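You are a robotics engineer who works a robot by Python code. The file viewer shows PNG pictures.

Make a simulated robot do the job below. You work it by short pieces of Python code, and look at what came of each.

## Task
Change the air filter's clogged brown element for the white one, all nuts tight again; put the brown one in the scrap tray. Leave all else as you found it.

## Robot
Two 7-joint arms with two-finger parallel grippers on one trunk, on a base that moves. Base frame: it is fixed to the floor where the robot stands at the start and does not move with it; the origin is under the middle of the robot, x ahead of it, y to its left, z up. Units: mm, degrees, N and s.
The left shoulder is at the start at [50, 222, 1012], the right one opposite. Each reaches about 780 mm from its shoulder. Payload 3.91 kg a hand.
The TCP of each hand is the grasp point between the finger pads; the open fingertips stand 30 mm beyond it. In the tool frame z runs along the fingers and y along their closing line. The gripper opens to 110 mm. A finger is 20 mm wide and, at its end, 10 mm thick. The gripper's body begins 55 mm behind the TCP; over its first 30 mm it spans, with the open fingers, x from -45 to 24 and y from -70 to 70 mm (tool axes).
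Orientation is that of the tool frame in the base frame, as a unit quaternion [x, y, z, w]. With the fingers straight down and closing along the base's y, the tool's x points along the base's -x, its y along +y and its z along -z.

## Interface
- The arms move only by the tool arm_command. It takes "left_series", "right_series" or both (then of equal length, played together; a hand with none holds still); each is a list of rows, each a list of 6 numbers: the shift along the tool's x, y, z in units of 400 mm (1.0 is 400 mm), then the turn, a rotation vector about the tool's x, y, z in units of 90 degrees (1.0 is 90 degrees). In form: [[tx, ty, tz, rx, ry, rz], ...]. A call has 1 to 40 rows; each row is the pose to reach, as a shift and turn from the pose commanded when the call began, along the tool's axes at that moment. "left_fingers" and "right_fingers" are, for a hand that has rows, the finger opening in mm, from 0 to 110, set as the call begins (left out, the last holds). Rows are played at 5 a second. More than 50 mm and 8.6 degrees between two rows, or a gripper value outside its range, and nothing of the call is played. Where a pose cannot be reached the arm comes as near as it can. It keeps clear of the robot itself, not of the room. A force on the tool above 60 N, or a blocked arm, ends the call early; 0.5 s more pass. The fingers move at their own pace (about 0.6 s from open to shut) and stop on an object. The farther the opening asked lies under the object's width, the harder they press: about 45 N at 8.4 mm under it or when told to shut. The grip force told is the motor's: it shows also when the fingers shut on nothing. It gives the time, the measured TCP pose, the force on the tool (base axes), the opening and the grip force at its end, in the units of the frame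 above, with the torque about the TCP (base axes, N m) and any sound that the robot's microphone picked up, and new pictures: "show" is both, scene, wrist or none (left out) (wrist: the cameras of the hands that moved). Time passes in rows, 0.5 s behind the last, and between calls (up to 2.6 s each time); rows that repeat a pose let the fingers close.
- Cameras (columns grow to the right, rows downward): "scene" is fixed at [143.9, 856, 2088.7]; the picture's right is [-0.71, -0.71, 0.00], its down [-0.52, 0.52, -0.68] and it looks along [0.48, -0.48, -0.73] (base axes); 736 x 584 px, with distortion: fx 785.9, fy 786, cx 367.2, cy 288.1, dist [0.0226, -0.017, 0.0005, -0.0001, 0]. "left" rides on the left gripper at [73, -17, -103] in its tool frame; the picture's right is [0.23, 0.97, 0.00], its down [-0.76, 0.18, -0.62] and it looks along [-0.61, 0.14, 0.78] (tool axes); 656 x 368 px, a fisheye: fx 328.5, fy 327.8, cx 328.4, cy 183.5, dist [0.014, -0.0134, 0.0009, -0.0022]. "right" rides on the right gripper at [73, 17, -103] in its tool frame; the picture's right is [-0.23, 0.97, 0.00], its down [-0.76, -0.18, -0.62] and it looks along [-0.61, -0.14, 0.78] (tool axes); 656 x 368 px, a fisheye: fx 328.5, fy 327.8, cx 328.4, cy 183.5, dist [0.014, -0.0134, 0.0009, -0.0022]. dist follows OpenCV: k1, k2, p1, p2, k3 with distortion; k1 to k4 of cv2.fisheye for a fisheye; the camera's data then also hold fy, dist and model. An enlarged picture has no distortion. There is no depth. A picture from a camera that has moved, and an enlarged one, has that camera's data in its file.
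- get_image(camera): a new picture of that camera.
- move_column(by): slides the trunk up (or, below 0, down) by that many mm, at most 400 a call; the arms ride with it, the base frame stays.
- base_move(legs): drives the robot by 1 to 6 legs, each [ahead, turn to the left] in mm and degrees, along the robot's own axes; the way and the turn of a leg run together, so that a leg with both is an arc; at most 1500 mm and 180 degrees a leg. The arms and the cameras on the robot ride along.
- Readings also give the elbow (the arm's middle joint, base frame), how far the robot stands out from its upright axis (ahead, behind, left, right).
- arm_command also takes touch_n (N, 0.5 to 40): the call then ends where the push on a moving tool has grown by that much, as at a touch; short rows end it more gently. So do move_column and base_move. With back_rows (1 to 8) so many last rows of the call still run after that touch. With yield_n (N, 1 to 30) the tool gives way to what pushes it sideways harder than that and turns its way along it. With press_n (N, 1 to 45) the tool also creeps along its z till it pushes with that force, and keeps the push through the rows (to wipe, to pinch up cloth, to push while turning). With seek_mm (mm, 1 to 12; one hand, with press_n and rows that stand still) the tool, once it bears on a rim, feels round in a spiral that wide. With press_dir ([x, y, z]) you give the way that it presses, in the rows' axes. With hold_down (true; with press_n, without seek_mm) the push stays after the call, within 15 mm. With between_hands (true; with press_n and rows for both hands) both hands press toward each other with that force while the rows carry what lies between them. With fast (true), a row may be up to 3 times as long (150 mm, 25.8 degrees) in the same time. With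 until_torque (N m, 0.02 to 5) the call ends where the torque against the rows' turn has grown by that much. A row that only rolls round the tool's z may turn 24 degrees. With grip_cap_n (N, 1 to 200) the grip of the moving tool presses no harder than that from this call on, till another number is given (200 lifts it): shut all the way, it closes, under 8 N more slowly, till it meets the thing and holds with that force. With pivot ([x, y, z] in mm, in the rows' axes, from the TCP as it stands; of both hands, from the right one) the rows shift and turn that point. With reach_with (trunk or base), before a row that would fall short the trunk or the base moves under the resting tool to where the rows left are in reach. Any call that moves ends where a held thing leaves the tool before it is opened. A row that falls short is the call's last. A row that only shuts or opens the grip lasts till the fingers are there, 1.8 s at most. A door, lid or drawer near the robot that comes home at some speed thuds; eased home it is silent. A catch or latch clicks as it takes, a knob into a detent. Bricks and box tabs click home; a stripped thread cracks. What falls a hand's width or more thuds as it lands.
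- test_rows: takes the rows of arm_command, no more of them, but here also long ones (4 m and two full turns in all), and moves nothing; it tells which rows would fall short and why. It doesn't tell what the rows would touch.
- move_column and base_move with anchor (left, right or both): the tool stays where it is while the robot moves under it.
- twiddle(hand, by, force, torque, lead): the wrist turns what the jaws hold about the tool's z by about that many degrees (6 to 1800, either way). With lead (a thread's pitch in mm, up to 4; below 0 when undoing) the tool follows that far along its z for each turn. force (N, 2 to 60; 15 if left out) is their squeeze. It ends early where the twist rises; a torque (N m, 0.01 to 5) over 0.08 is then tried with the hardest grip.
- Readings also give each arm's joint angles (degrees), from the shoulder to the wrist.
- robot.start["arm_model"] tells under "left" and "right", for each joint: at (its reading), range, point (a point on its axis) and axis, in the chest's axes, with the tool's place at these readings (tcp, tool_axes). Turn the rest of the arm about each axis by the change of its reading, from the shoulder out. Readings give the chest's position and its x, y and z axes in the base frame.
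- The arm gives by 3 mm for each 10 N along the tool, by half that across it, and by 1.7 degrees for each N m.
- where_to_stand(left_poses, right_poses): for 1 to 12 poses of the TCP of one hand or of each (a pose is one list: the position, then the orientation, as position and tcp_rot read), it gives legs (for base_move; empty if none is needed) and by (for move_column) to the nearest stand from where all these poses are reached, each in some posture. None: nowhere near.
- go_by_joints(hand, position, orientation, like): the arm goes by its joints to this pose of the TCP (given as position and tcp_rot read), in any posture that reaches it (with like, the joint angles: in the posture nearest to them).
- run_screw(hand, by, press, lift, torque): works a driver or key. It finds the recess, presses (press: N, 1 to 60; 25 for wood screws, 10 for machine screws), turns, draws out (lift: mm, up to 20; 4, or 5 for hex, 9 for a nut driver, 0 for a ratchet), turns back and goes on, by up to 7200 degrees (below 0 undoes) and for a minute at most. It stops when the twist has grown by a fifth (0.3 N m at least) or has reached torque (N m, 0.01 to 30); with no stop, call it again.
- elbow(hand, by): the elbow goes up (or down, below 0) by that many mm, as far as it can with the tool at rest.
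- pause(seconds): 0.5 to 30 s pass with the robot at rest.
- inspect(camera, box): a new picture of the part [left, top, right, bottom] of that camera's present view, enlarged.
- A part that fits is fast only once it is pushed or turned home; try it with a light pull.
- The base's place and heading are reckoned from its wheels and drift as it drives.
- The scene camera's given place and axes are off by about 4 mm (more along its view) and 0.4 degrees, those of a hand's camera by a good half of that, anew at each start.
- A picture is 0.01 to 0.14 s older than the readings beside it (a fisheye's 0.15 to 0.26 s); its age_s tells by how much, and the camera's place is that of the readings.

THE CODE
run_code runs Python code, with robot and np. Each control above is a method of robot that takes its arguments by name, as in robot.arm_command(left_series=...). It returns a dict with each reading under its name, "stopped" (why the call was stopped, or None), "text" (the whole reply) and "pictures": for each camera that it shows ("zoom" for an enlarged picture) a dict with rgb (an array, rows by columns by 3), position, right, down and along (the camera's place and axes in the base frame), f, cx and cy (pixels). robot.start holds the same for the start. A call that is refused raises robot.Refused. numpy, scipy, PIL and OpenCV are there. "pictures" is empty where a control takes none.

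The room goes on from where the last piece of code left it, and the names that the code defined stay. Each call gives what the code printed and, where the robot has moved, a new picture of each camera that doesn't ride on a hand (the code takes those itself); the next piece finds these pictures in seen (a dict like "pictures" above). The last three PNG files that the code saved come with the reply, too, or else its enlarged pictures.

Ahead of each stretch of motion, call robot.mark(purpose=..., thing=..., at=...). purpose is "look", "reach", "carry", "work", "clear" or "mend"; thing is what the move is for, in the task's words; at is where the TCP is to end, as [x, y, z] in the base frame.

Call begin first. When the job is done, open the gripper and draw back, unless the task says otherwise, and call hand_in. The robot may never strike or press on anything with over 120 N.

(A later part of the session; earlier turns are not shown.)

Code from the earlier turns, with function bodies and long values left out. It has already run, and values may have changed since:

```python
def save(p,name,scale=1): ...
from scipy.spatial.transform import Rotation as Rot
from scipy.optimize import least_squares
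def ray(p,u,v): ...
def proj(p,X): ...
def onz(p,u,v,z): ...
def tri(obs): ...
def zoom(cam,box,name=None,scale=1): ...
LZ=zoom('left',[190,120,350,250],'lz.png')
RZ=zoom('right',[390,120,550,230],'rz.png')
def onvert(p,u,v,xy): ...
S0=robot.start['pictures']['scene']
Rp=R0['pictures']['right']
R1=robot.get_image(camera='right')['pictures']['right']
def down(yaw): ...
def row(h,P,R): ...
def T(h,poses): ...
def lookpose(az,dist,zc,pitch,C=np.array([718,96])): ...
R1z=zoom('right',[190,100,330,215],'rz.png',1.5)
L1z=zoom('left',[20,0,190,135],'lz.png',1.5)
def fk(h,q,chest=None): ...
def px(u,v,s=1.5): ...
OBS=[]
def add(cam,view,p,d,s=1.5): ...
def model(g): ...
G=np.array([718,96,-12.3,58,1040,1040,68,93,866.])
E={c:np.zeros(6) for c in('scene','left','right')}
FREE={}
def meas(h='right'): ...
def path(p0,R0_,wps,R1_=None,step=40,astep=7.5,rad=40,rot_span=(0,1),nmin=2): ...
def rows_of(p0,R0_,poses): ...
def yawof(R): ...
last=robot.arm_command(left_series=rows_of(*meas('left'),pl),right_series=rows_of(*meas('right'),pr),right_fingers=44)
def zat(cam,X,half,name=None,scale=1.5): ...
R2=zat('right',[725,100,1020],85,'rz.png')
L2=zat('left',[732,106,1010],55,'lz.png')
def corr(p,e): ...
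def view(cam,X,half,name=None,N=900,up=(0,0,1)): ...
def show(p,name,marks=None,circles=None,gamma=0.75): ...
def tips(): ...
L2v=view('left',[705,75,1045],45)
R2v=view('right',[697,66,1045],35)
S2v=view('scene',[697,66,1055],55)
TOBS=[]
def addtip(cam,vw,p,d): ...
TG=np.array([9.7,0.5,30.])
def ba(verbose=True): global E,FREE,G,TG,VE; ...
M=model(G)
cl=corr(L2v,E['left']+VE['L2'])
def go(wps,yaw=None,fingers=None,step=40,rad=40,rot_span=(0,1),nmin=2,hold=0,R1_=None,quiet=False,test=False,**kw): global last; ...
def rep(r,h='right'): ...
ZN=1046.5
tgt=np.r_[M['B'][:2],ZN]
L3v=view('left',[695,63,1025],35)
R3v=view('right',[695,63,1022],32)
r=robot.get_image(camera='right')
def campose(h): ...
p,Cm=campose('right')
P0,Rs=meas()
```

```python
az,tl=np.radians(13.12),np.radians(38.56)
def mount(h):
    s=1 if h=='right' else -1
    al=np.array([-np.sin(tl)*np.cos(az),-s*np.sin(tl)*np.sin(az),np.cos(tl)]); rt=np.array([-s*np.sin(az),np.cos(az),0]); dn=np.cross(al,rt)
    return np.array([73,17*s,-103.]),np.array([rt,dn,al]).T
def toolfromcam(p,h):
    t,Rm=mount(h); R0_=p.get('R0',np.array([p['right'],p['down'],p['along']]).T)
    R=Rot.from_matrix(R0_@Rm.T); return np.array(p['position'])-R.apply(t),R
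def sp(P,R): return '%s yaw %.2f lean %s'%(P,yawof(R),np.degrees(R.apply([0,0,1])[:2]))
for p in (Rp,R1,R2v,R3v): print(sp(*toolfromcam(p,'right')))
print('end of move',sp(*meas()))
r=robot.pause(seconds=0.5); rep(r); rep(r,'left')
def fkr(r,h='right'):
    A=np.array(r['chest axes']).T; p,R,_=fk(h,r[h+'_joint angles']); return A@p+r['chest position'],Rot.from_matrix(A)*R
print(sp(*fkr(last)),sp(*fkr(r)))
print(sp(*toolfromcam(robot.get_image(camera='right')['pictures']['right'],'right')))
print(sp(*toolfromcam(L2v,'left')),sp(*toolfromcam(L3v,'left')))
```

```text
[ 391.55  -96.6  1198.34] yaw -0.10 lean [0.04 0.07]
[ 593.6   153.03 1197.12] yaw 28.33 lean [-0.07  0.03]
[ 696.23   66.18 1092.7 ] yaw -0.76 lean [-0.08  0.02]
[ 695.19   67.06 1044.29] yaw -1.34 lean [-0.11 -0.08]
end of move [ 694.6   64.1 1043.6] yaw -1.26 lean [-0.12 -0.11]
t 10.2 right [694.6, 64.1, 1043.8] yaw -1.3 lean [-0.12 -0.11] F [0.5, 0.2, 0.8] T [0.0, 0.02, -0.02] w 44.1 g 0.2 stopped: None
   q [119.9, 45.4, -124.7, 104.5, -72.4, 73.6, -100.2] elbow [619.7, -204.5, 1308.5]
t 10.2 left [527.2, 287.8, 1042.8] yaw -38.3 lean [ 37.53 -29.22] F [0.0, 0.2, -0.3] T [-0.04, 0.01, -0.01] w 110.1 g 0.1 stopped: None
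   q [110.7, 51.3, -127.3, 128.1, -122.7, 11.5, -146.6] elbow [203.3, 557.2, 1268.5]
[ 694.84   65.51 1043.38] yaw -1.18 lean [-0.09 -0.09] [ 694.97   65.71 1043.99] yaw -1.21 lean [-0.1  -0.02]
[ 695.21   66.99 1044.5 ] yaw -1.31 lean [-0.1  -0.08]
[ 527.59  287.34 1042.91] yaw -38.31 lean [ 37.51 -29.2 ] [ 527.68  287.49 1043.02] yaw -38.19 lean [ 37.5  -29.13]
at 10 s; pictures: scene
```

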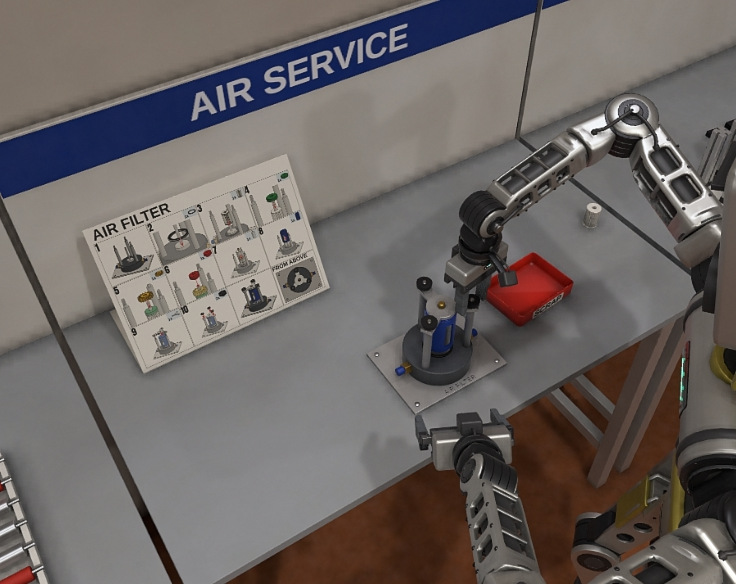

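```python
def est(h='right'):
    p=robot.get_image(camera=h)['pictures'][h]
    a=meas(h); b=toolfromcam(p,h); c=fkr(last,h)
    return (a[0]+b[0]+c[0])/3, Rot.concatenate([a[1],b[1]]).mean()
def campic(p,h,P,R,e):
    """picture p as seen from true tool pose P,R with mount error e"""
    t,Rm=mount(h); V=np.array([p['right'],p['down'],p['along']]).T; R0_=p.get('R0',V)
    Rc=R.as_matrix()@Rm
    Rn=Rc@Rot.from_rotvec(e[3:],degrees=True).as_matrix()@np.linalg.inv(R0_)@V
    q=dict(p); q['position']=P+R.apply(t)+Rc@e[:3]; q['right'],q['down'],q['along']=Rn.T
    return q
POSE={}
for vw,p,h in(('R0',RZ,'right'),('L0',LZ,'left'),('R1',R1z,'right'),('L1',L1z,'left'),('R2',R2v,'right'),('L2',L2v,'left')): POSE[vw]=toolfromcam(p,h)
POSE['R1']=((POSE['R1'][0]+[593.2,151.0,1197.1]+[592.78,151.83,1196.9])/3,POSE['R1'][1])
POSE['R2']=((POSE['R2'][0]+[697.0,65.8,1094.9])/2,POSE['R2'][1])
POSE['R3']=est(); POSE['L3']=est('left')
TOBS=[(c,vw,p,'R2',w,sx,sy,u,v) for c,vw,p,_,w,sx,sy,u,v in TOBS]
def addtip(cam,vw,p,rv,d):
    for (sx,sy),(u,v) in d.items(): TOBS.append((cam,vw,p,rv,last['right_grip_width'],sx,sy,u,v))
addtip('right','R3',R3v,'R3',{(1,1):(117,691),(-1,-1):(652,312),(1,-1):(743,524)})
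addtip('left','L3',L3v,'R3',{(1,1):(310,588),(1,-1):(733,565)})
add('right','R3',R3v,dict(B=(428,379),FR=(670,410)),1)
add('left','L3',L3v,dict(B=(460,383)),1)
def ba(verbose=True):
    global G,E,FREE,TG,PF
    views=sorted({o[1] for o in OBS+TOBS if o[0]!='scene'}|{o[3] for o in TOBS})
    free=sorted({o[3] for o in OBS}-set(model(G)))
    for n in free:
        if n not in FREE: FREE[n]=tri([(corr(o[2],E[o[0]]),o[4],o[5]) for o in OBS if o[3]==n])[0]
    def unpack(x):
        g=x[:9]; e=dict(scene=x[9:15],left=x[15:21],right=x[21:27]); od=x[27:30]; tg=x[30:33]
        ve={v:x[33+6*i:39+6*i] for i,v in enumerate(views)}; k=33+6*len(views)
        fr={n:x[k+3*i:k+3*i+3] for i,n in enumerate(free)}
        ps={v:(POSE[v][0]+ve[v][:3],Rot.from_rotvec(ve[v][3:],degrees=True)*POSE[v][1]) for v in views}
        return g,e,od,tg,ve,fr,ps
    def sig(p): return 0.8 if 'R0' not in p else 2.0
    def res(x):
        g,e,od,tg,ve,fr,ps=unpack(x); M=model(g); M.update(fr); out=[]; cache={}
        def cp(cam,vw,p):
            if id(p) not in cache: cache[id(p)]=corr(p,e[cam]) if cam=='scene' else campic(p,cam,*ps[vw],e[cam])
            return cache[id(p)]
        for cam,vw,p,n,u,v in OBS:
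            X=M[n]
            if vw in('L0','R0'): X=Rot.from_euler('z',od[2],degrees=True).apply(X-[200,50,0])+[200+od[0],50+od[1],0]
            out+=list((proj(cp(cam,vw,p),X)[0]-[u,v])/sig(p))
        for cam,vw,p,rv,w,sx,sy,u,v in TOBS:
            P,R=ps[rv]; X=P+R.apply([sx*tg[0],sy*(w/2+tg[1]),tg[2]])
            out+=list((proj(cp(cam,vw,p),X)[0]-[u,v])/3.)
        out+=list(e['scene']/[8,8,8,.5,.5,.5])+list(e['left']/[1.5,1.5,2.5,.25,.25,.25])+list(e['right']/[1.5,1.5,2.5,.25,.25,.25])+list(od/[4,4,.5])
        out+=list((tg-[9.7,.5,30])/[.5,.7,.3])+[(g[3]-55)/.3,(g[6]-70)/.3,(g[7]-95)/.3]
        for v in views: out+=list(ve[v]/[.8,.8,.8,.08,.08,.08])
        return np.array(out)
    x0=np.r_[G,E['scene'],E['left'],E['right'],np.zeros(3),TG,np.zeros(6*len(views)),np.ravel([FREE[n] for n in free])]
    s=least_squares(res,x0)
    G,E,od,TG,VE,fr,PF=unpack(s.x); FREE.update(fr)
    sd=np.sqrt(np.diag(np.linalg.inv(s.jac.T@s.jac)))
    if verbose:
        print('G',G,'\nsd',sd[:9]); print(E,od,TG); print('sd right',sd[21:27]); print(model(G)); print(fr)
        rr=s.fun[:2*len(OBS)].reshape(-1,2)
        print('rms',rr.std(),[(o[1],o[3],r_.round(1)) for o,r_ in zip(OBS,rr) if np.abs(r_).max()>1.5])
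        print(s.fun[2*len(OBS):2*len(OBS)+2*len(TOBS)])
        for v in views: print(v,VE[v],PF[v][0])
ba(); M=model(G)
print('stud in tool frame',PF['R3'][1].inv().apply(M['B']-PF['R3'][0]))
```

```text
G [ 730.78  104.64  -11.6    55.01 1028.02 1019.97   69.95   94.97  859.98] 
sd [0.48 0.48 0.12 0.12 0.53 0.55 0.16 0.19 0.82]
{'scene': array([-0.49,  8.83, -5.08, -0.15, -0.75, -0.38]), 'left': array([ 1.72, -1.97, -2.07, -0.13,  0.02,  0.13]), 'right': array([ 0.66, -0.51, -2.18, -0.5 , -0.04,  0.  ])} [-1.03 -0.89 -0.4 ] [ 9.74  0.91 29.97]
sd right [0.24 0.31 0.55 0.09 0.09 0.1 ]
{'NR': array([643.17,  25.67, 859.98]), 'NL': array([681.35, 211.73, 859.98]), 'FR': array([780.21,  -2.45, 859.98]), 'FL': array([818.4 , 183.6 , 859.98]), 'pin': array([ 730.78,  104.64, 1019.97]), 'A': array([ 784.67,   93.58, 1028.02]), 'B': array([ 694.26,   63.5 , 1028.02]), 'C': array([ 713.42,  156.83, 1028.02])}
{}
rms 0.5752551098620093 [('R1', 'A', array([0.3, 1.6]))]
[-0.41 -0.49  0.01 -0.09  0.53 -0.6   0.37 -0.98  0.26 -0.2   0.51  0.03
 -0.2   0.44  0.19  0.5  -0.38  2.71  0.76 -0.01  0.06 -0.11 -0.48  0.18
  0.01  0.26 -0.69 -0.46]
L0 [-0.04  0.25  0.13  0.03 -0.02  0.  ] [ 377.74  145.71 1240.61]
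L1 [ 0.02 -0.55  0.24  0.   -0.06 -0.06] [ 465.6   357.44 1240.61]
L2 [ 0.65  0.55 -0.01 -0.02  0.04  0.03] [ 528.24  287.89 1042.9 ]
L3 [-0.1  -0.23 -0.61  0.02  0.02 -0.01] [ 527.81  288.58 1042.44]
R0 [ 0.08 -0.21 -0.12 -0.01  0.    0.01] [ 391.63  -96.81 1198.21]
R1 [ 0.27 -1.26  0.94 -0.04 -0.09 -0.  ] [ 593.46  150.69 1197.98]
R2 [-0.43  1.14 -0.28  0.06  0.04 -0.03] [ 696.19   67.13 1093.52]
R3 [-0.38  0.24 -0.26  0.03 -0.03  0.02] [ 694.5    65.77 1043.56]
stud in tool frame [ 0.17 -2.26 15.55]
at 10 s; pictures: none, as the robot has not moved
```

```python
def rel(d,dyaw=0,n=2,hold=0,fingers=None,quiet=False,**kw):
    """shift d (base axes) and yaw, relative to the commanded pose"""
    global last
    p0,R0_=meas()
    rows=[[float(x) for x in list(R0_.inv().apply(np.array(d,float))*(i+1)/n/400)+[0,0,-dyaw*(i+1)/n/90]] for i in range(n)]
    rows+=[rows[-1]]*hold
    if fingers is not None: kw['right_fingers']=fingers
    last=robot.arm_command(right_series=rows,**kw)
    if not quiet: rep(last)
    return last
robot.mark(purpose='reach',thing='first nut of the air filter',at=[694.3,63.5,1045])
rel([-0.2,-2.2,1.5],n=1,hold=2,fingers=18)
robot.mark(purpose='work',thing='first nut of the air filter',at=[694.3,63.5,1045])
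rel([0,0,0],dyaw=4,n=2)
L4v=view('left',[695,63,1025],35); show(L4v,'lv.png',[M['B']])
R4v=view('right',[695,63,1022],32); show(R4v,'rv.png',[M['B']])
```

```text
t 11.4 right [693.9, 62.8, 1043.5] yaw -1.1 lean [ 0.11 -0.12] F [2.3, 2.7, -2.5] T [-0.2, 0.06, 0.01] w 28.2 g 44.8 stopped: None
   q [120.2, 46.0, -124.8, 105.3, -72.8, 73.7, -100.1] elbow [619.7, -209.6, 1308.5]
t 12.2 right [693.9, 62.8, 1043.5] yaw 2.7 lean [ 0.01 -0.23] F [1.3, 3.1, -3.8] T [0.01, -0.04, -0.1] w 28.2 g 45.3 stopped: None
   q [119.9, 46.1, -124.3, 105.2, -73.0, 74.0, -103.7] elbow [620.6, -204.5, 1308.0]
at 12 s; pictures: scene, lv.png, rv.png
```

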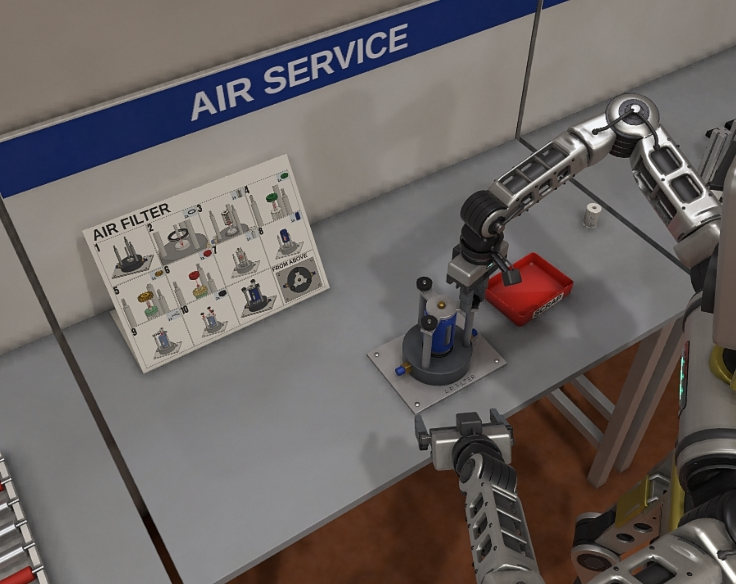

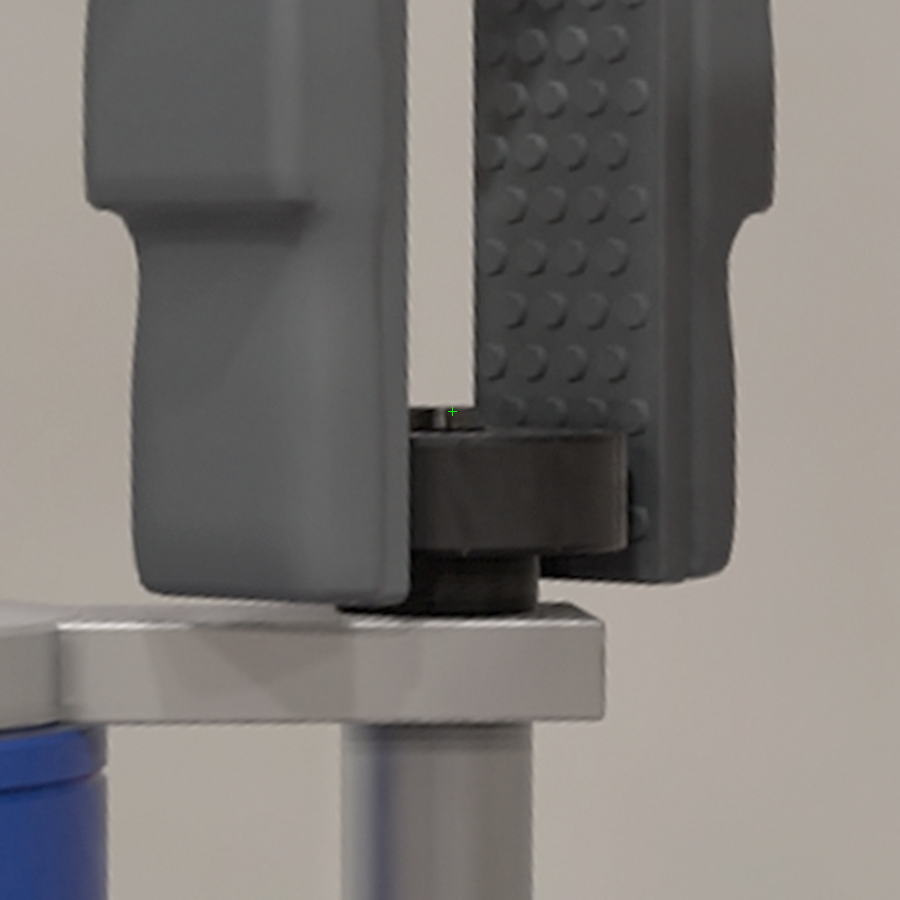

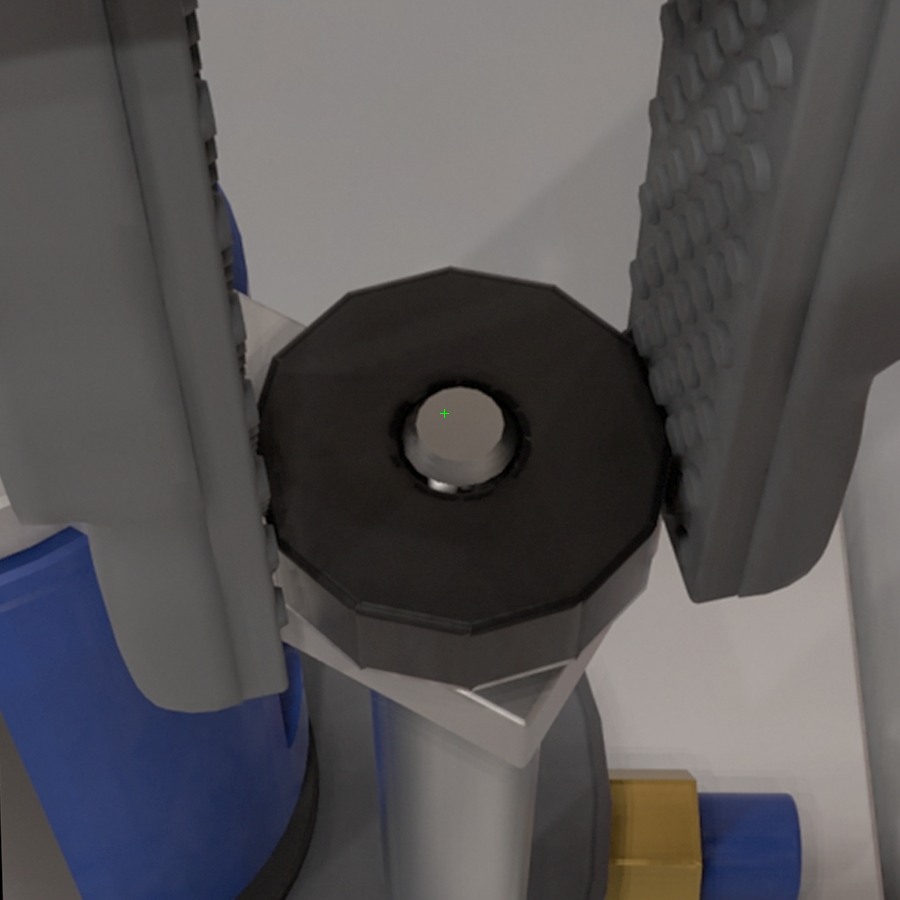

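```python
last=robot.twiddle(hand='right',by=-360,force=25,lead=-1.25); rep(last)
L5v=view('left',[695,63,1025],35); show(L5v,'lv.png',[M['B']])
R5v=view('right',[695,63,1022],32); show(R5v,'rv.png',[M['B']])
```

```text
t 41.8 right [694.6, 61.2, 1045.5] yaw 2.7 lean [0.11 0.35] F [0.4, 0.0, -0.5] T [-0.01, 0.0, 0.0] w 44.0 g 0.2 stopped: None
   q [99.1, 51.5, -96.8, 105.0, -84.5, 88.5, -101.2] elbow [633.3, -221.4, 1240.6]
   >> fingers rolled: -360.0
   >> strokes: 3
at 42 s; pictures: scene, lv.png, rv.png
```

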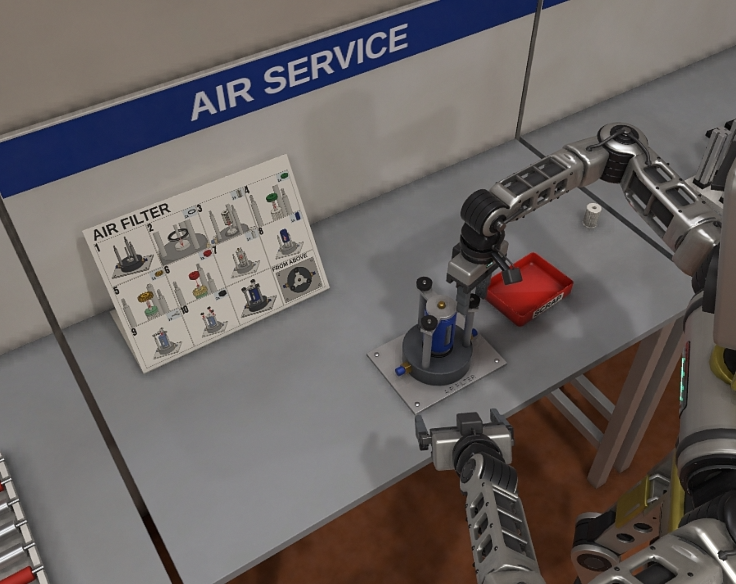

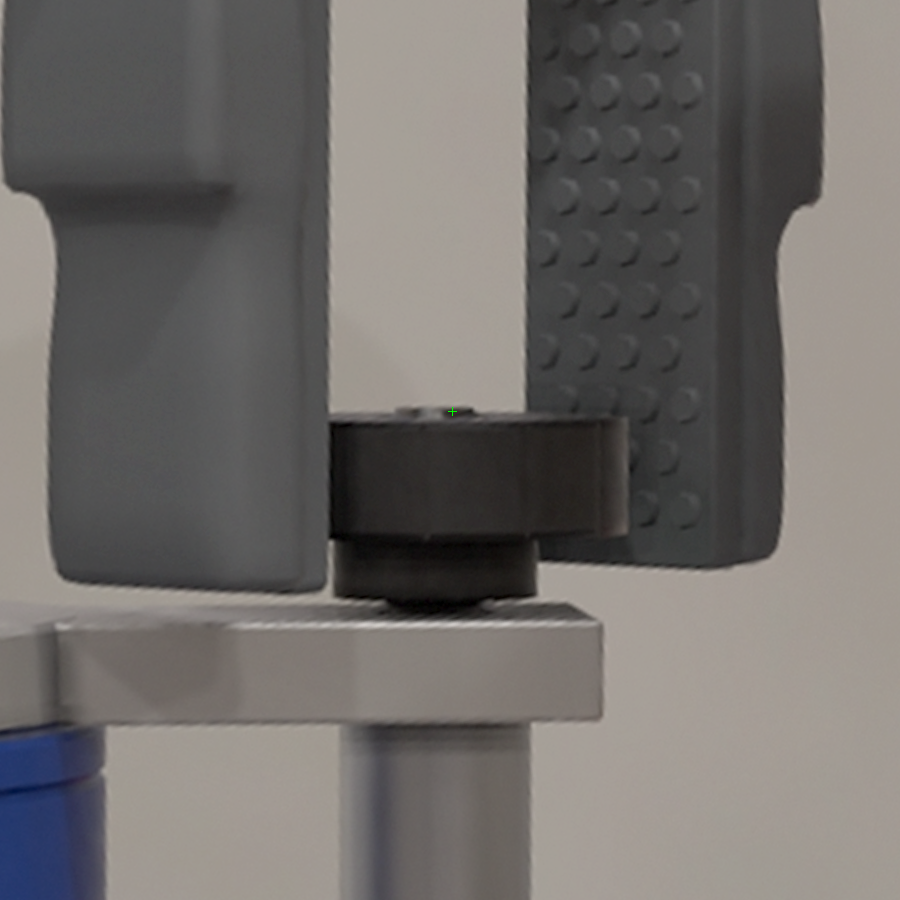

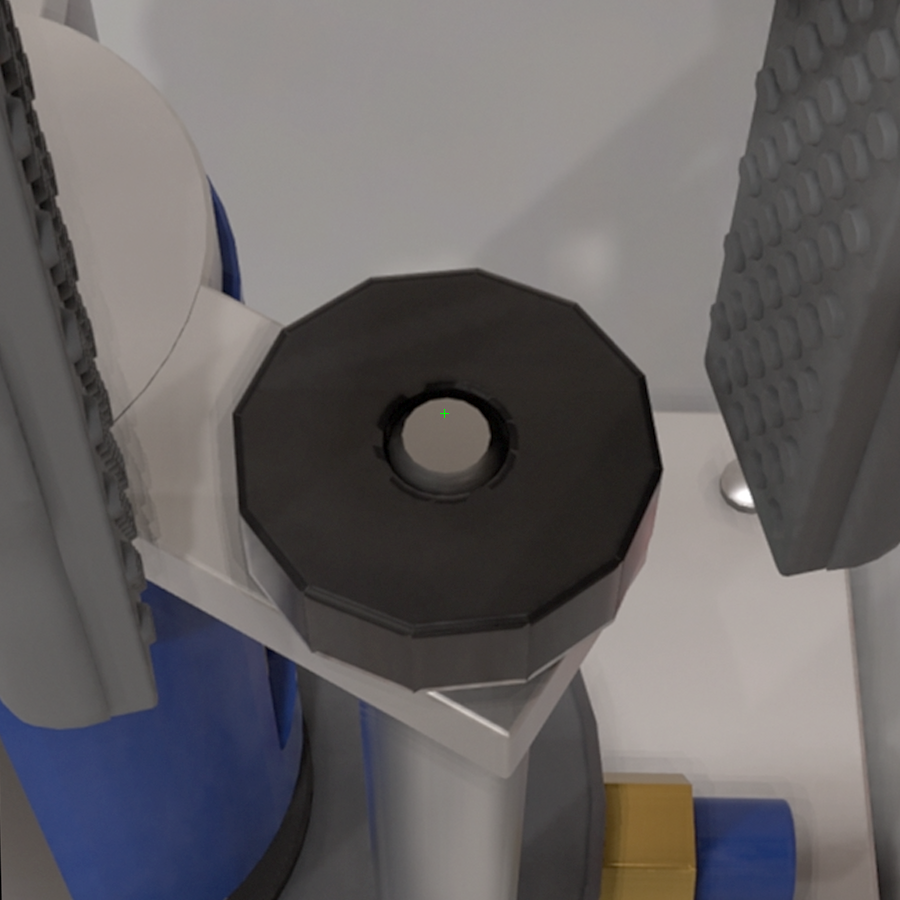

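```python
import time
t0=time.time()
last=robot.twiddle(hand='right',by=-1800,force=15,lead=-1.25); rep(last); print(time.time()-t0)
L6v=view('left',[695,63,1030],35); show(L6v,'lv.png',[M['B']])
R6v=view('right',[695,63,1028],32); show(R6v,'rv.png',[M['B']])
```

```text
t 110.2 right [694.2, 62.0, 1048.2] yaw 52.4 lean [-0.87  0.47] F [0.3, 0.6, 0.0] T [-0.01, 0.02, -0.03] w 42.3 g 0.0 stopped: None
   q [79.2, 50.0, -69.9, 104.3, -93.0, 102.8, -151.1] elbow [634.9, -214.3, 1175.2]
   >> fingers rolled: -950.0
   >> strokes: 6
43.6221387386322
at 110 s; pictures: scene, lv.png, rv.png
```

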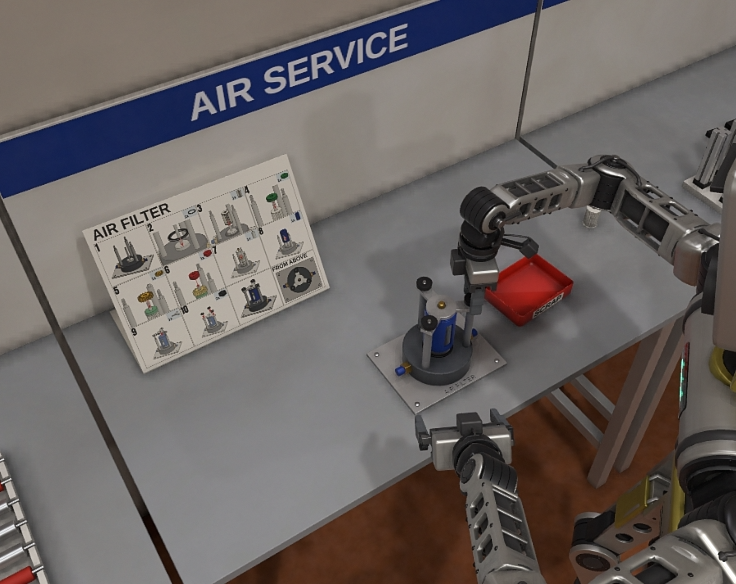

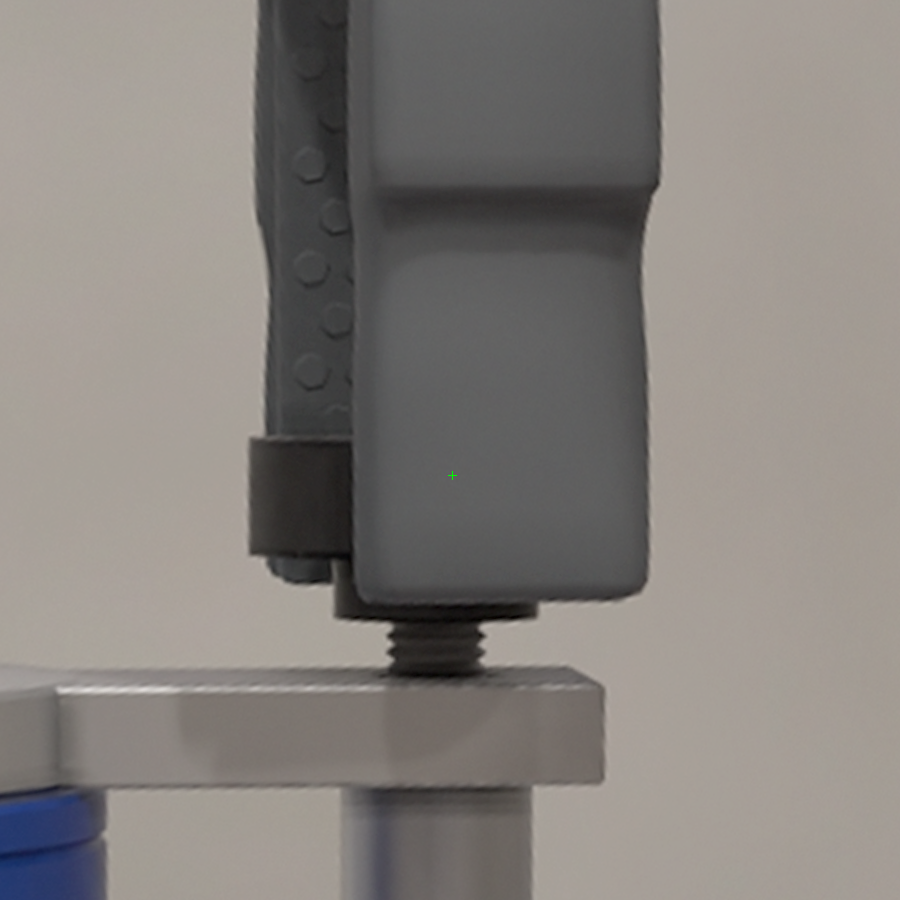

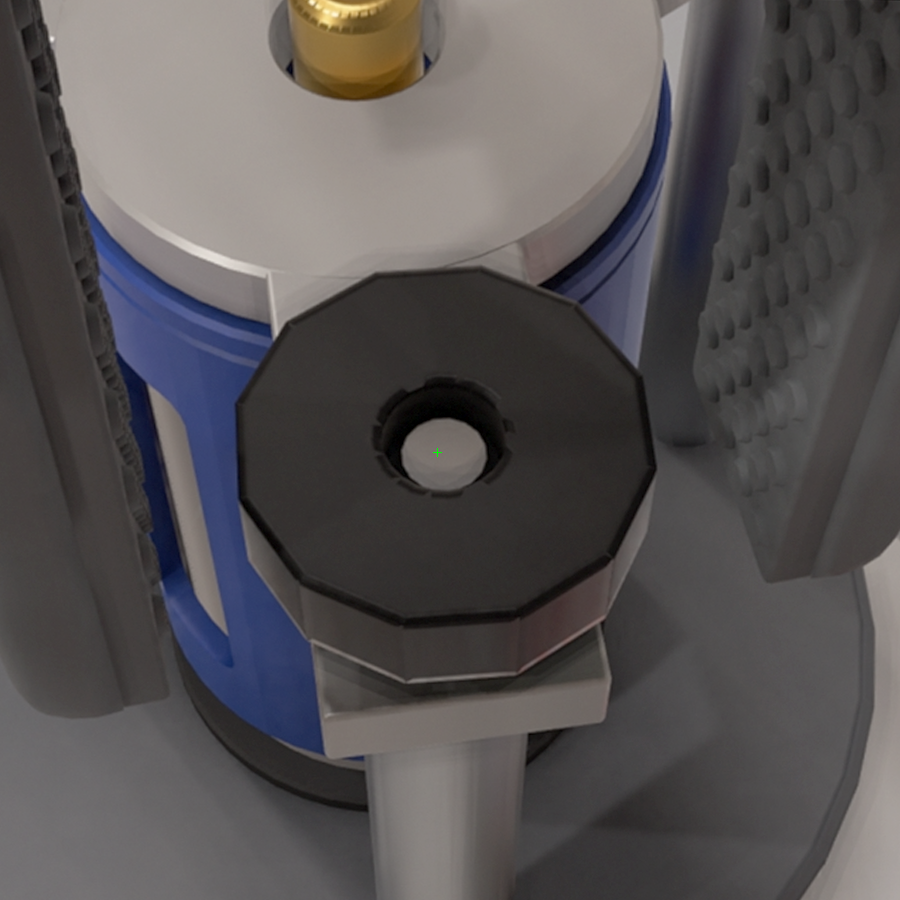

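```python
def loc(p,u,v,z,verbose=True):
    """right-camera pixel of a point at height z -> its place (by estimated pose) and offset from the tool's axis at that height"""
    P,R=est(); q=campic(p,'right',P,R,E['right']); X=onz(q,u,v,z)
    zt=R.apply([0,0,1]); ax=P+zt*(z-P[2])/zt[2]
    if verbose: print('point',X,'tcp',P,'offset from axis',(X-ax)[:2],'offset from tcp',(X-P)[:2])
    return X,P
def fix(d,yaw=None,n=1,hold=0,fingers=None,step=None,quiet=False,**kw):
    """shift by d (base axes) and set the tool upright"""
    global last
    p0,R0_=meas(); R1_=down(yawof(R0_) if yaw is None else yaw)
    rv=(R0_.inv()*R1_).as_rotvec(degrees=True)
    n=max(n,int(np.ceil(np.linalg.norm(rv)/8)))
    rows=[[float(x) for x in list(R0_.inv().apply(np.array(d,float))*(i+1)/n/400)+list(rv*(i+1)/n/90)] for i in range(n)]
    rows+=[rows[-1]]*hold
    if fingers is not None: kw['right_fingers']=fingers
    last=robot.arm_command(right_series=rows,**kw)
    if not quiet: rep(last)
    return last
X,P=loc(R6v,444,454,1028)
fix([X[0]-P[0],X[1]-P[1],0.5])
last=robot.twiddle(hand='right',by=-1800,force=15,lead=-1.25); rep(last)
L6v=view('left',[695,63,1030],35); show(L6v,'lv.png',[M['B']])
R6v=view('right',[695,63,1028],32); show(R6v,'rv.png',[M['B']])
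```

```text
point [ 694.71   62.58 1028.  ] tcp [ 694.98   62.1  1048.29] offset from axis [0.03 0.33] offset from tcp [-0.27  0.48]
t 110.9 right [693.6, 61.5, 1051.1] yaw 52.5 lean [0.   0.26] F [-0.3, 0.0, -0.1] T [0.0, -0.02, -0.01] w 42.3 g 0.0 stopped: None
   q [79.4, 50.0, -70.1, 105.1, -93.7, 102.9, -150.5] elbow [634.9, -214.3, 1175.2]
t 126.9 right [694.5, 62.0, 1055.1] yaw 52.3 lean [-0.1  -0.05] F [-1.1, -0.1, -0.6] T [0.04, -0.01, -0.03] w 27.5 g 12.4 stopped: it has come off its thread and is still held
   q [80.7, 49.8, -71.1, 104.4, -92.8, 102.9, -150.7] elbow [635.3, -214.4, 1181.2]
   >> fingers rolled: -180.0
   >> strokes: 2
   >> stopped: it has come off its thread and is still held
at 127 s; pictures: scene, lv.png, rv.png
```

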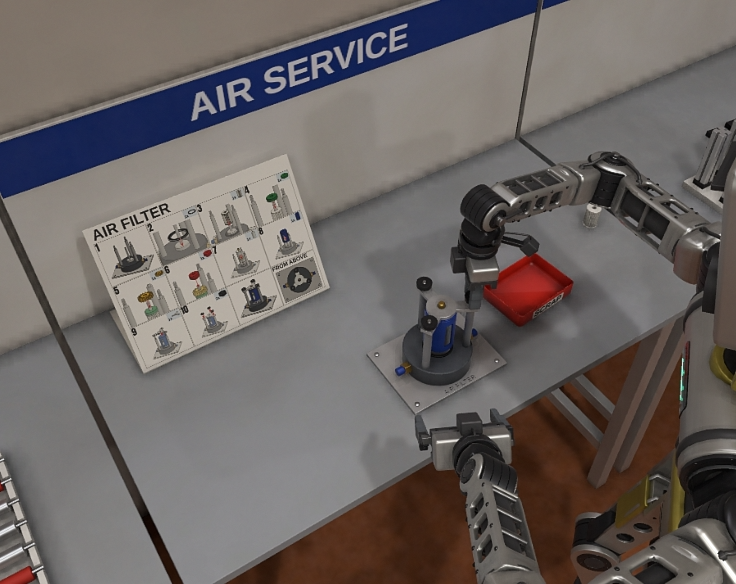

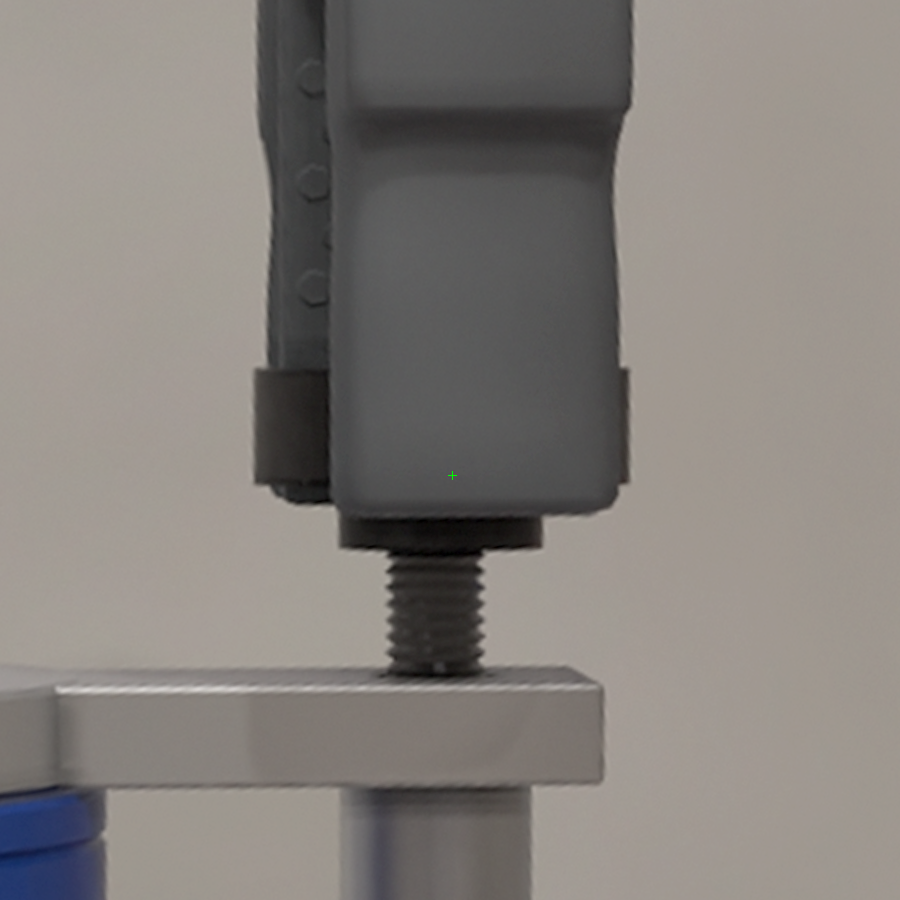

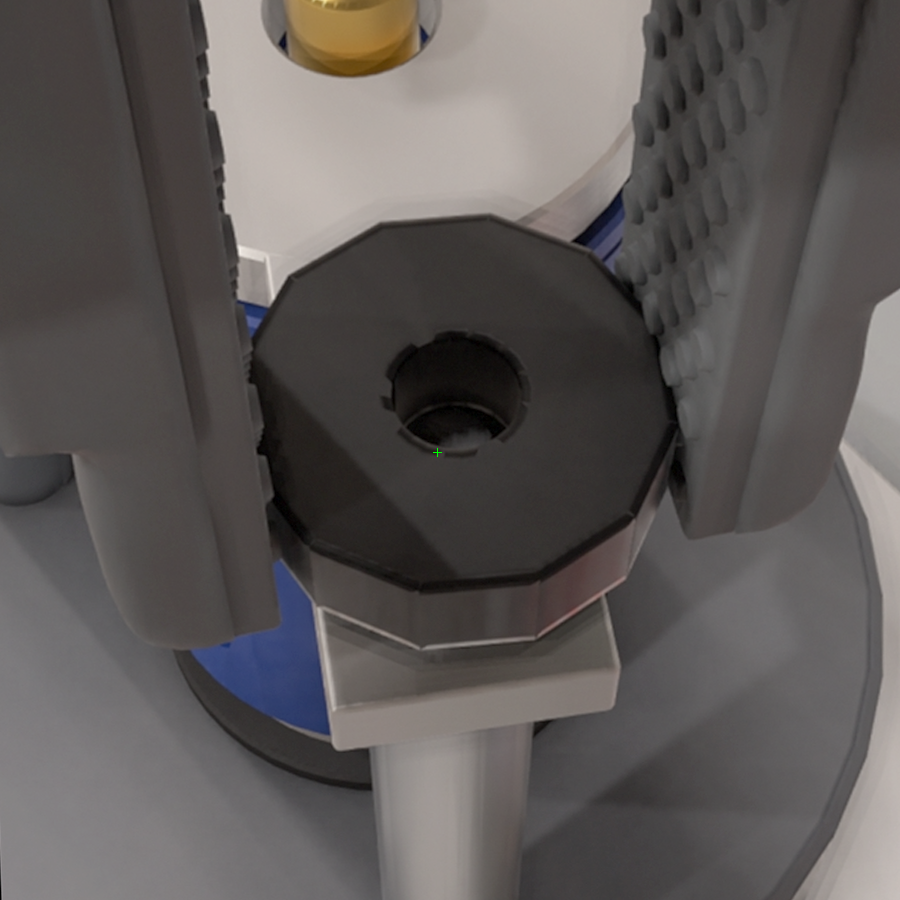

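```python
Cxy=G[:2].copy(); Y0=G[2]
nv=np.array([np.cos(np.radians(Y0)),np.sin(np.radians(Y0))]); tv=np.array([-nv[1],nv[0]])
def nt(n,t,z): return np.r_[Cxy+n*nv+t*tv,z]
def tont(X): return np.array([(X[:2]-Cxy)@nv,(X[:2]-Cxy)@tv,X[2]])
Sv=view('scene',nt(-80,105,856),30); show(Sv,'sv.png',[nt(-80,105,z) for z in(858,856,854,852,850)]+[M['NL']])
sc=corr(S0,E['scene'])
for n,(u,v) in dict(e1=(205,583),e2=(400,474),e3=(585,368),seamR=(520,140),seamR2=(632,228),white=(591,224),trayA=(484,297),trayB=(525,326),trayC=(573,297),cardA=(145,373),cardB=(329,290)).items():
    print(n,tont(onz(sc,u,v,852)))
go([[694.5,62,1085],nt(-100,-160,1085),nt(-100,-160,897)],yaw=30,test=True)
go([nt(-100,-220,1085),nt(-100,-220,885),nt(-100,-450,885)],yaw=10,test=True,step=48)
Lv=view('left',nt(0,0,930),90,'lv.png')
```

```text
e1 [-161.83  570.84  852.  ]
e2 [-170.05  202.05  852.  ]
e3 [-173.84 -232.22  852.  ]
seamR [ 463.18 -605.31  852.  ]
seamR2 [  65.09 -602.63  852.  ]
white [ 126.13 -533.56  852.  ]
trayA [  80.47 -183.88  852.  ]
trayB [ -28.21 -204.17  852.  ]
trayC [ -21.5  -341.72  852.  ]
cardA [281.56 495.57 852.  ]
cardB [276.35  81.8  852.  ]
10 every row is in reach
14 every row is in reach
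at 127 s; pictures: scene, sv.png, lv.png
```

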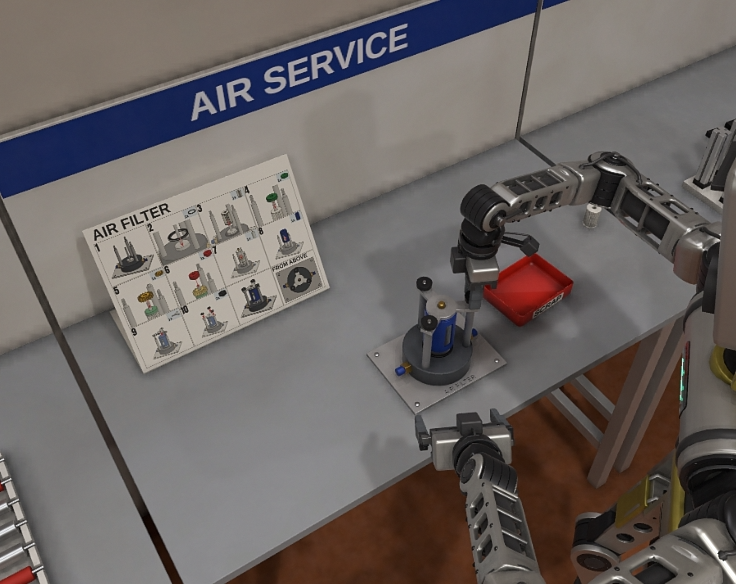

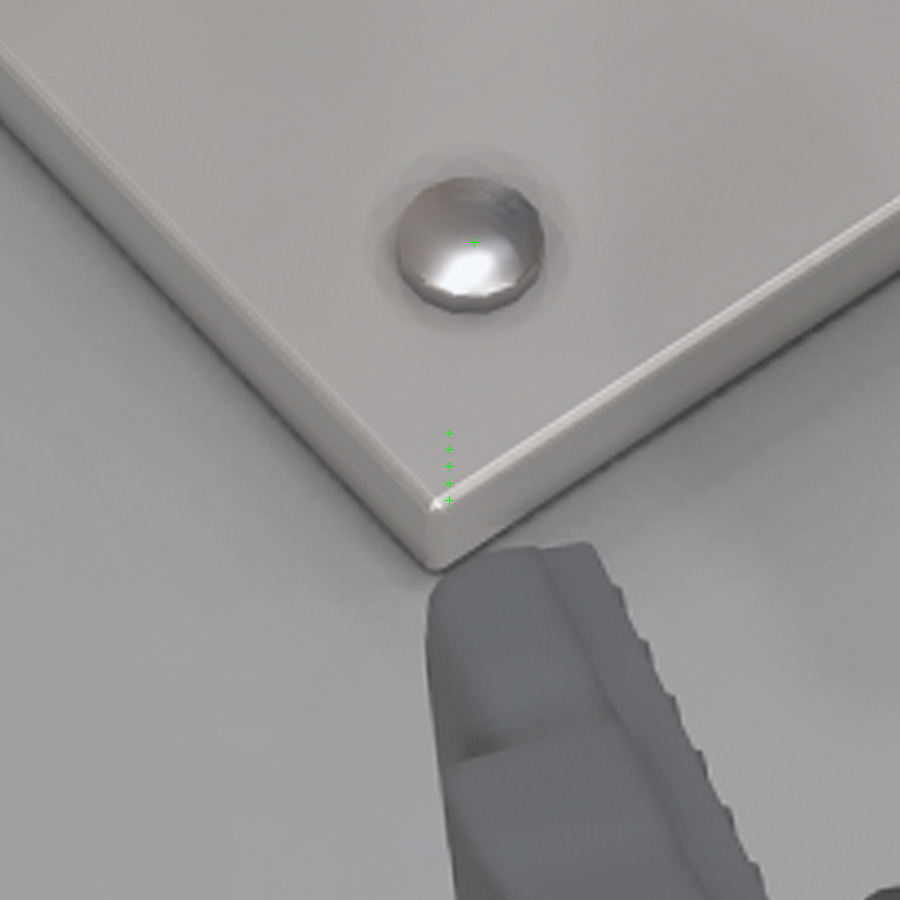

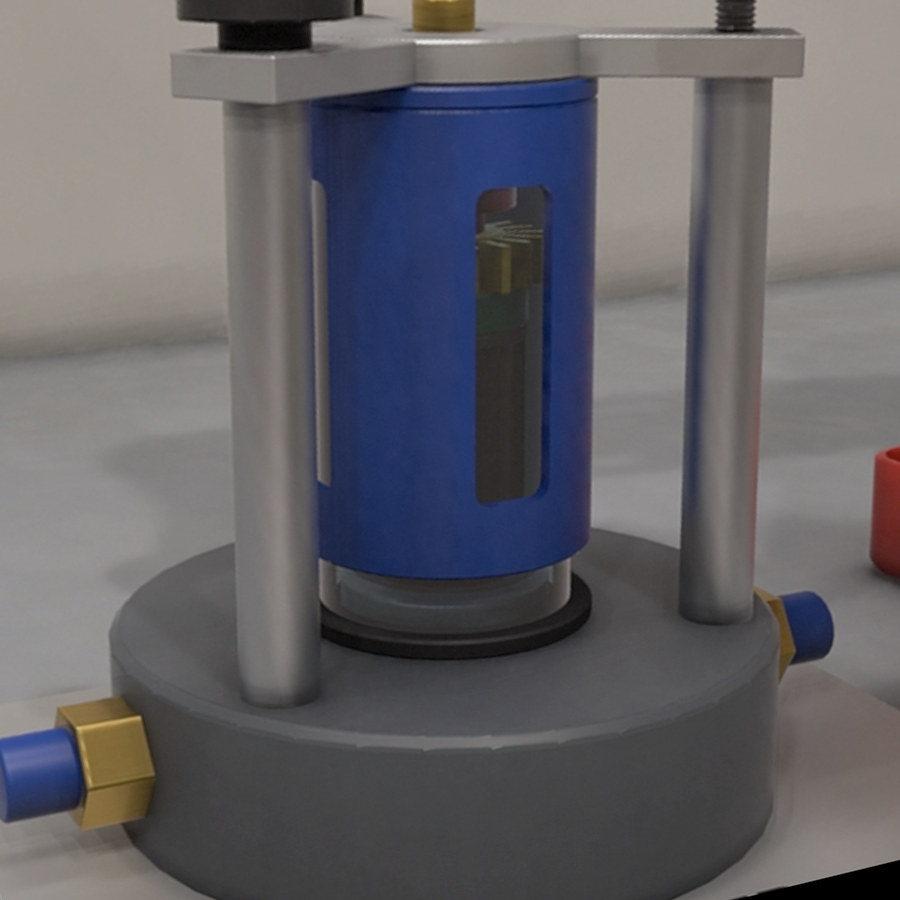

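```python
SPOT={'B':nt(-100,-175,0),'C':nt(-100,-235,0),'A':nt(-100,-295,0)}
def xy(p,z): return np.array([p[0],p[1],z],float)
p0=meas()[0]; s=SPOT['B']
robot.mark(purpose='carry',thing='first nut of the air filter',at=list(xy(s,884)))
go([p0+[0,0,32],xy(s,1070),xy(s,893)],yaw=20,rad=[16,70],rot_span=(0.12,0.85))
rel([0,0,-14],n=4,touch_n=2.5)
R7=view('right',xy(s,860),35,'rv.png'); print(est())
```

```text
t 129.2 right [597.6, -47.6, 891.1] yaw 20.3 lean [-0.15  0.21] F [0.4, -0.4, -0.1] T [0.02, -0.03, 0.01] w 26.6 g 43.9 stopped: None
   q [59.9, 73.8, -85.5, 130.0, -112.4, 76.8, -113.5] elbow [562.6, -325.2, 1155.2]
   err [-0.04 -0.91 -1.9 ] rows 10
t 130.7 right [597.9, -47.7, 883.2] yaw 20.4 lean [-0.15  0.21] F [0.0, 0.1, 0.7] T [0.0, 0.01, -0.01] w 26.6 g 44.1 stopped: stopped in row 4 (right hand): the force on the tool changed by as much as was asked; the commanded pose now lies on the row's line, as far along as the tool got
   q [58.8, 73.1, -86.1, 129.0, -113.7, 75.7, -113.5] elbow [565.4, -320.3, 1150.5]
   >> stopped in row 4 (right hand): the force on the tool changed by as much as was asked; the commanded pose now lies on the row's line, as far along as the tool got
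(array([597.5 , -46.  , 882.78]), Rotation.from_matrix(array([[-0.94, -0.35, -0.  ],
                            [-0.35,  0.94,  0.  ],
                            [ 0.  ,  0.  , -1.  ]])))
at 131 s; pictures: scene, rv.png
```

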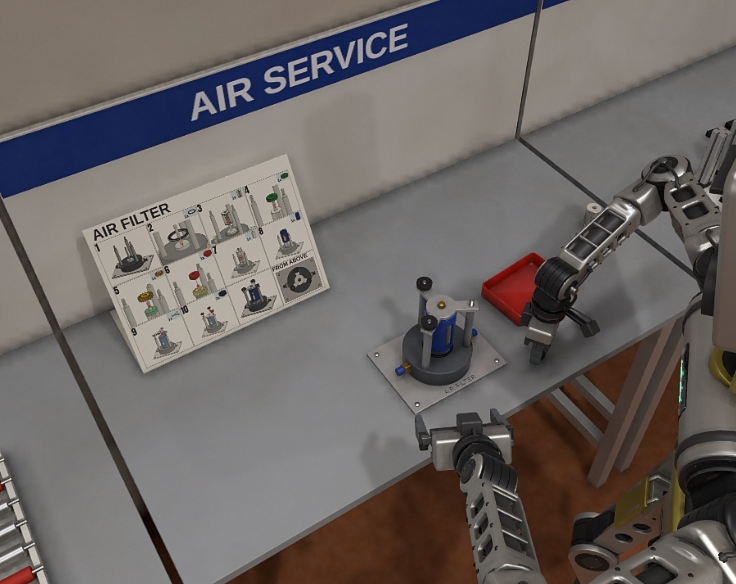

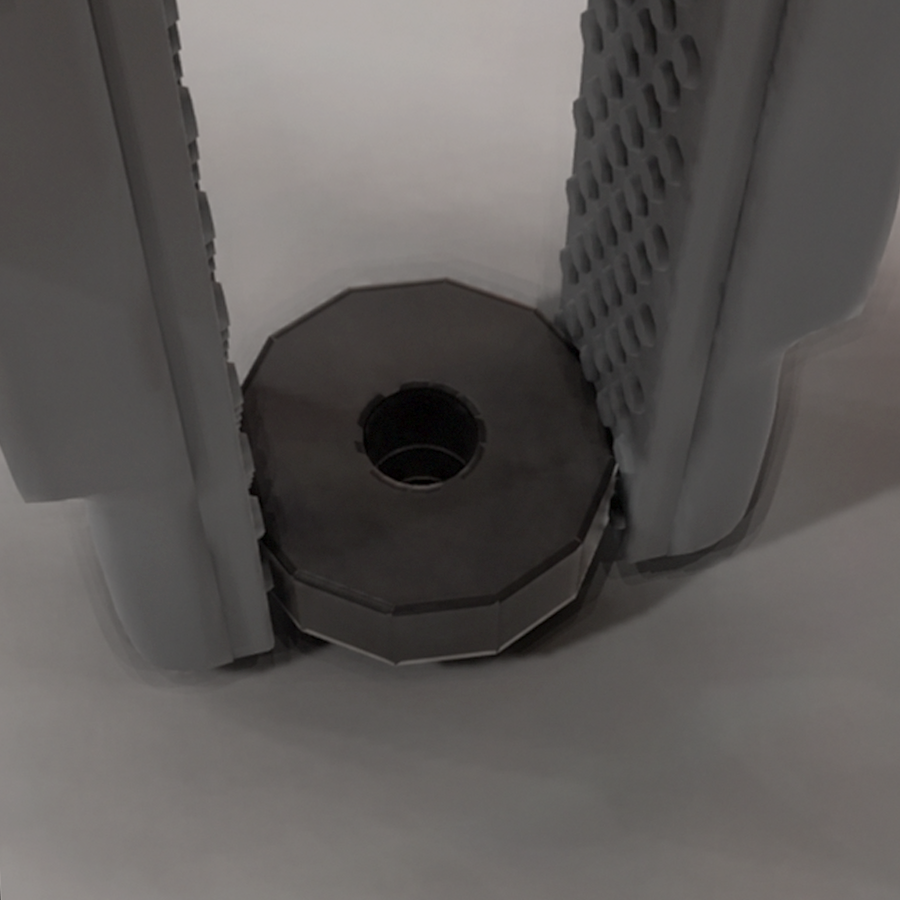

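```python
ZT=850.; PUT={'B':est()}
c1=campic(R1z,'right',*PF['R1'],E['right'])
def flats(p,pts,cen,z,s=1.5):
    an=[]
    for u,v in pts:
        d=onz(p,*px(u,v,s),z)-cen; an.append(np.degrees(np.arctan2(d[1],d[0])))
    return (np.degrees(np.angle(np.exp(1j*np.radians(an)*12).sum()))/12+15)%30, np.round(np.array(an)%30)
fC=flats(c1,[(733,476),(857,460),(893,492),(893,568),(859,597),(814,605),(769,594),(733,567)],M['C'],1026)
fA=flats(c1,[(292,734),(411,722),(440,747),(451,779),(444,812),(383,839),(336,830),(302,811)],M['A'],1026)
print(fC,fA)
def release(w=44,up=0):
    return rel([0,0,0],n=1,hold=1,fingers=w,quiet=True)
def leave(wps,yaw,fingers,pre=2,**kw):
    """open, then draw back along wps, in one call"""
    global last
    p0,R0_=meas()
    ps=[(p0,R0_)]*pre+path(p0,R0_,wps,down(yaw),rad=kw.pop('rad',40),rot_span=kw.pop('rot_span',(0.2,0.95)),step=kw.pop('step',40))
    last=robot.arm_command(right_series=rows_of(p0,R0_,ps),right_fingers=fingers,**kw); rep(last); print('   err',meas()[0]-np.array(wps[-1]),'rows',len(ps))
robot.mark(purpose='clear',thing='first nut of the air filter',at=list(meas()[0]))
release()
yawC=fC[0] if fC[0]>15 else fC[0]+30
robot.mark(purpose='reach',thing='second nut of the air filter',at=list(xy(M['C'],1045)))
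p0=meas()[0]
go([xy(p0,1100),xy(M['C'],1100),xy(M['C'],1067)],yaw=yawC,rad=[80,30],rot_span=(0.15,0.9))
R8=view('right',xy(M['C'],1028),30); show(R8,'rv.png',[M['C']])
```

```text
(np.float64(28.89061352172549), array([ 4., 14., 13., 15., 14., 15., 16., 15.])) (np.float64(26.482162566580634), array([ 5.,  6., 10., 12., 10., 16., 15., 19.]))
t 134.4 right [715.9, 157.3, 1064.3] yaw 28.7 lean [-0.05 -0.25] F [-0.1, -1.0, 1.1] T [0.02, 0.0, 0.03] w 43.5 g 0.1 stopped: None
   q [89.6, 32.0, -80.4, 84.8, -91.4, 99.5, -127.7] elbow [648.6, -121.2, 1209.0]
   err [ 2.48  0.47 -2.7 ] rows 13
at 134 s; pictures: scene, rv.png
```

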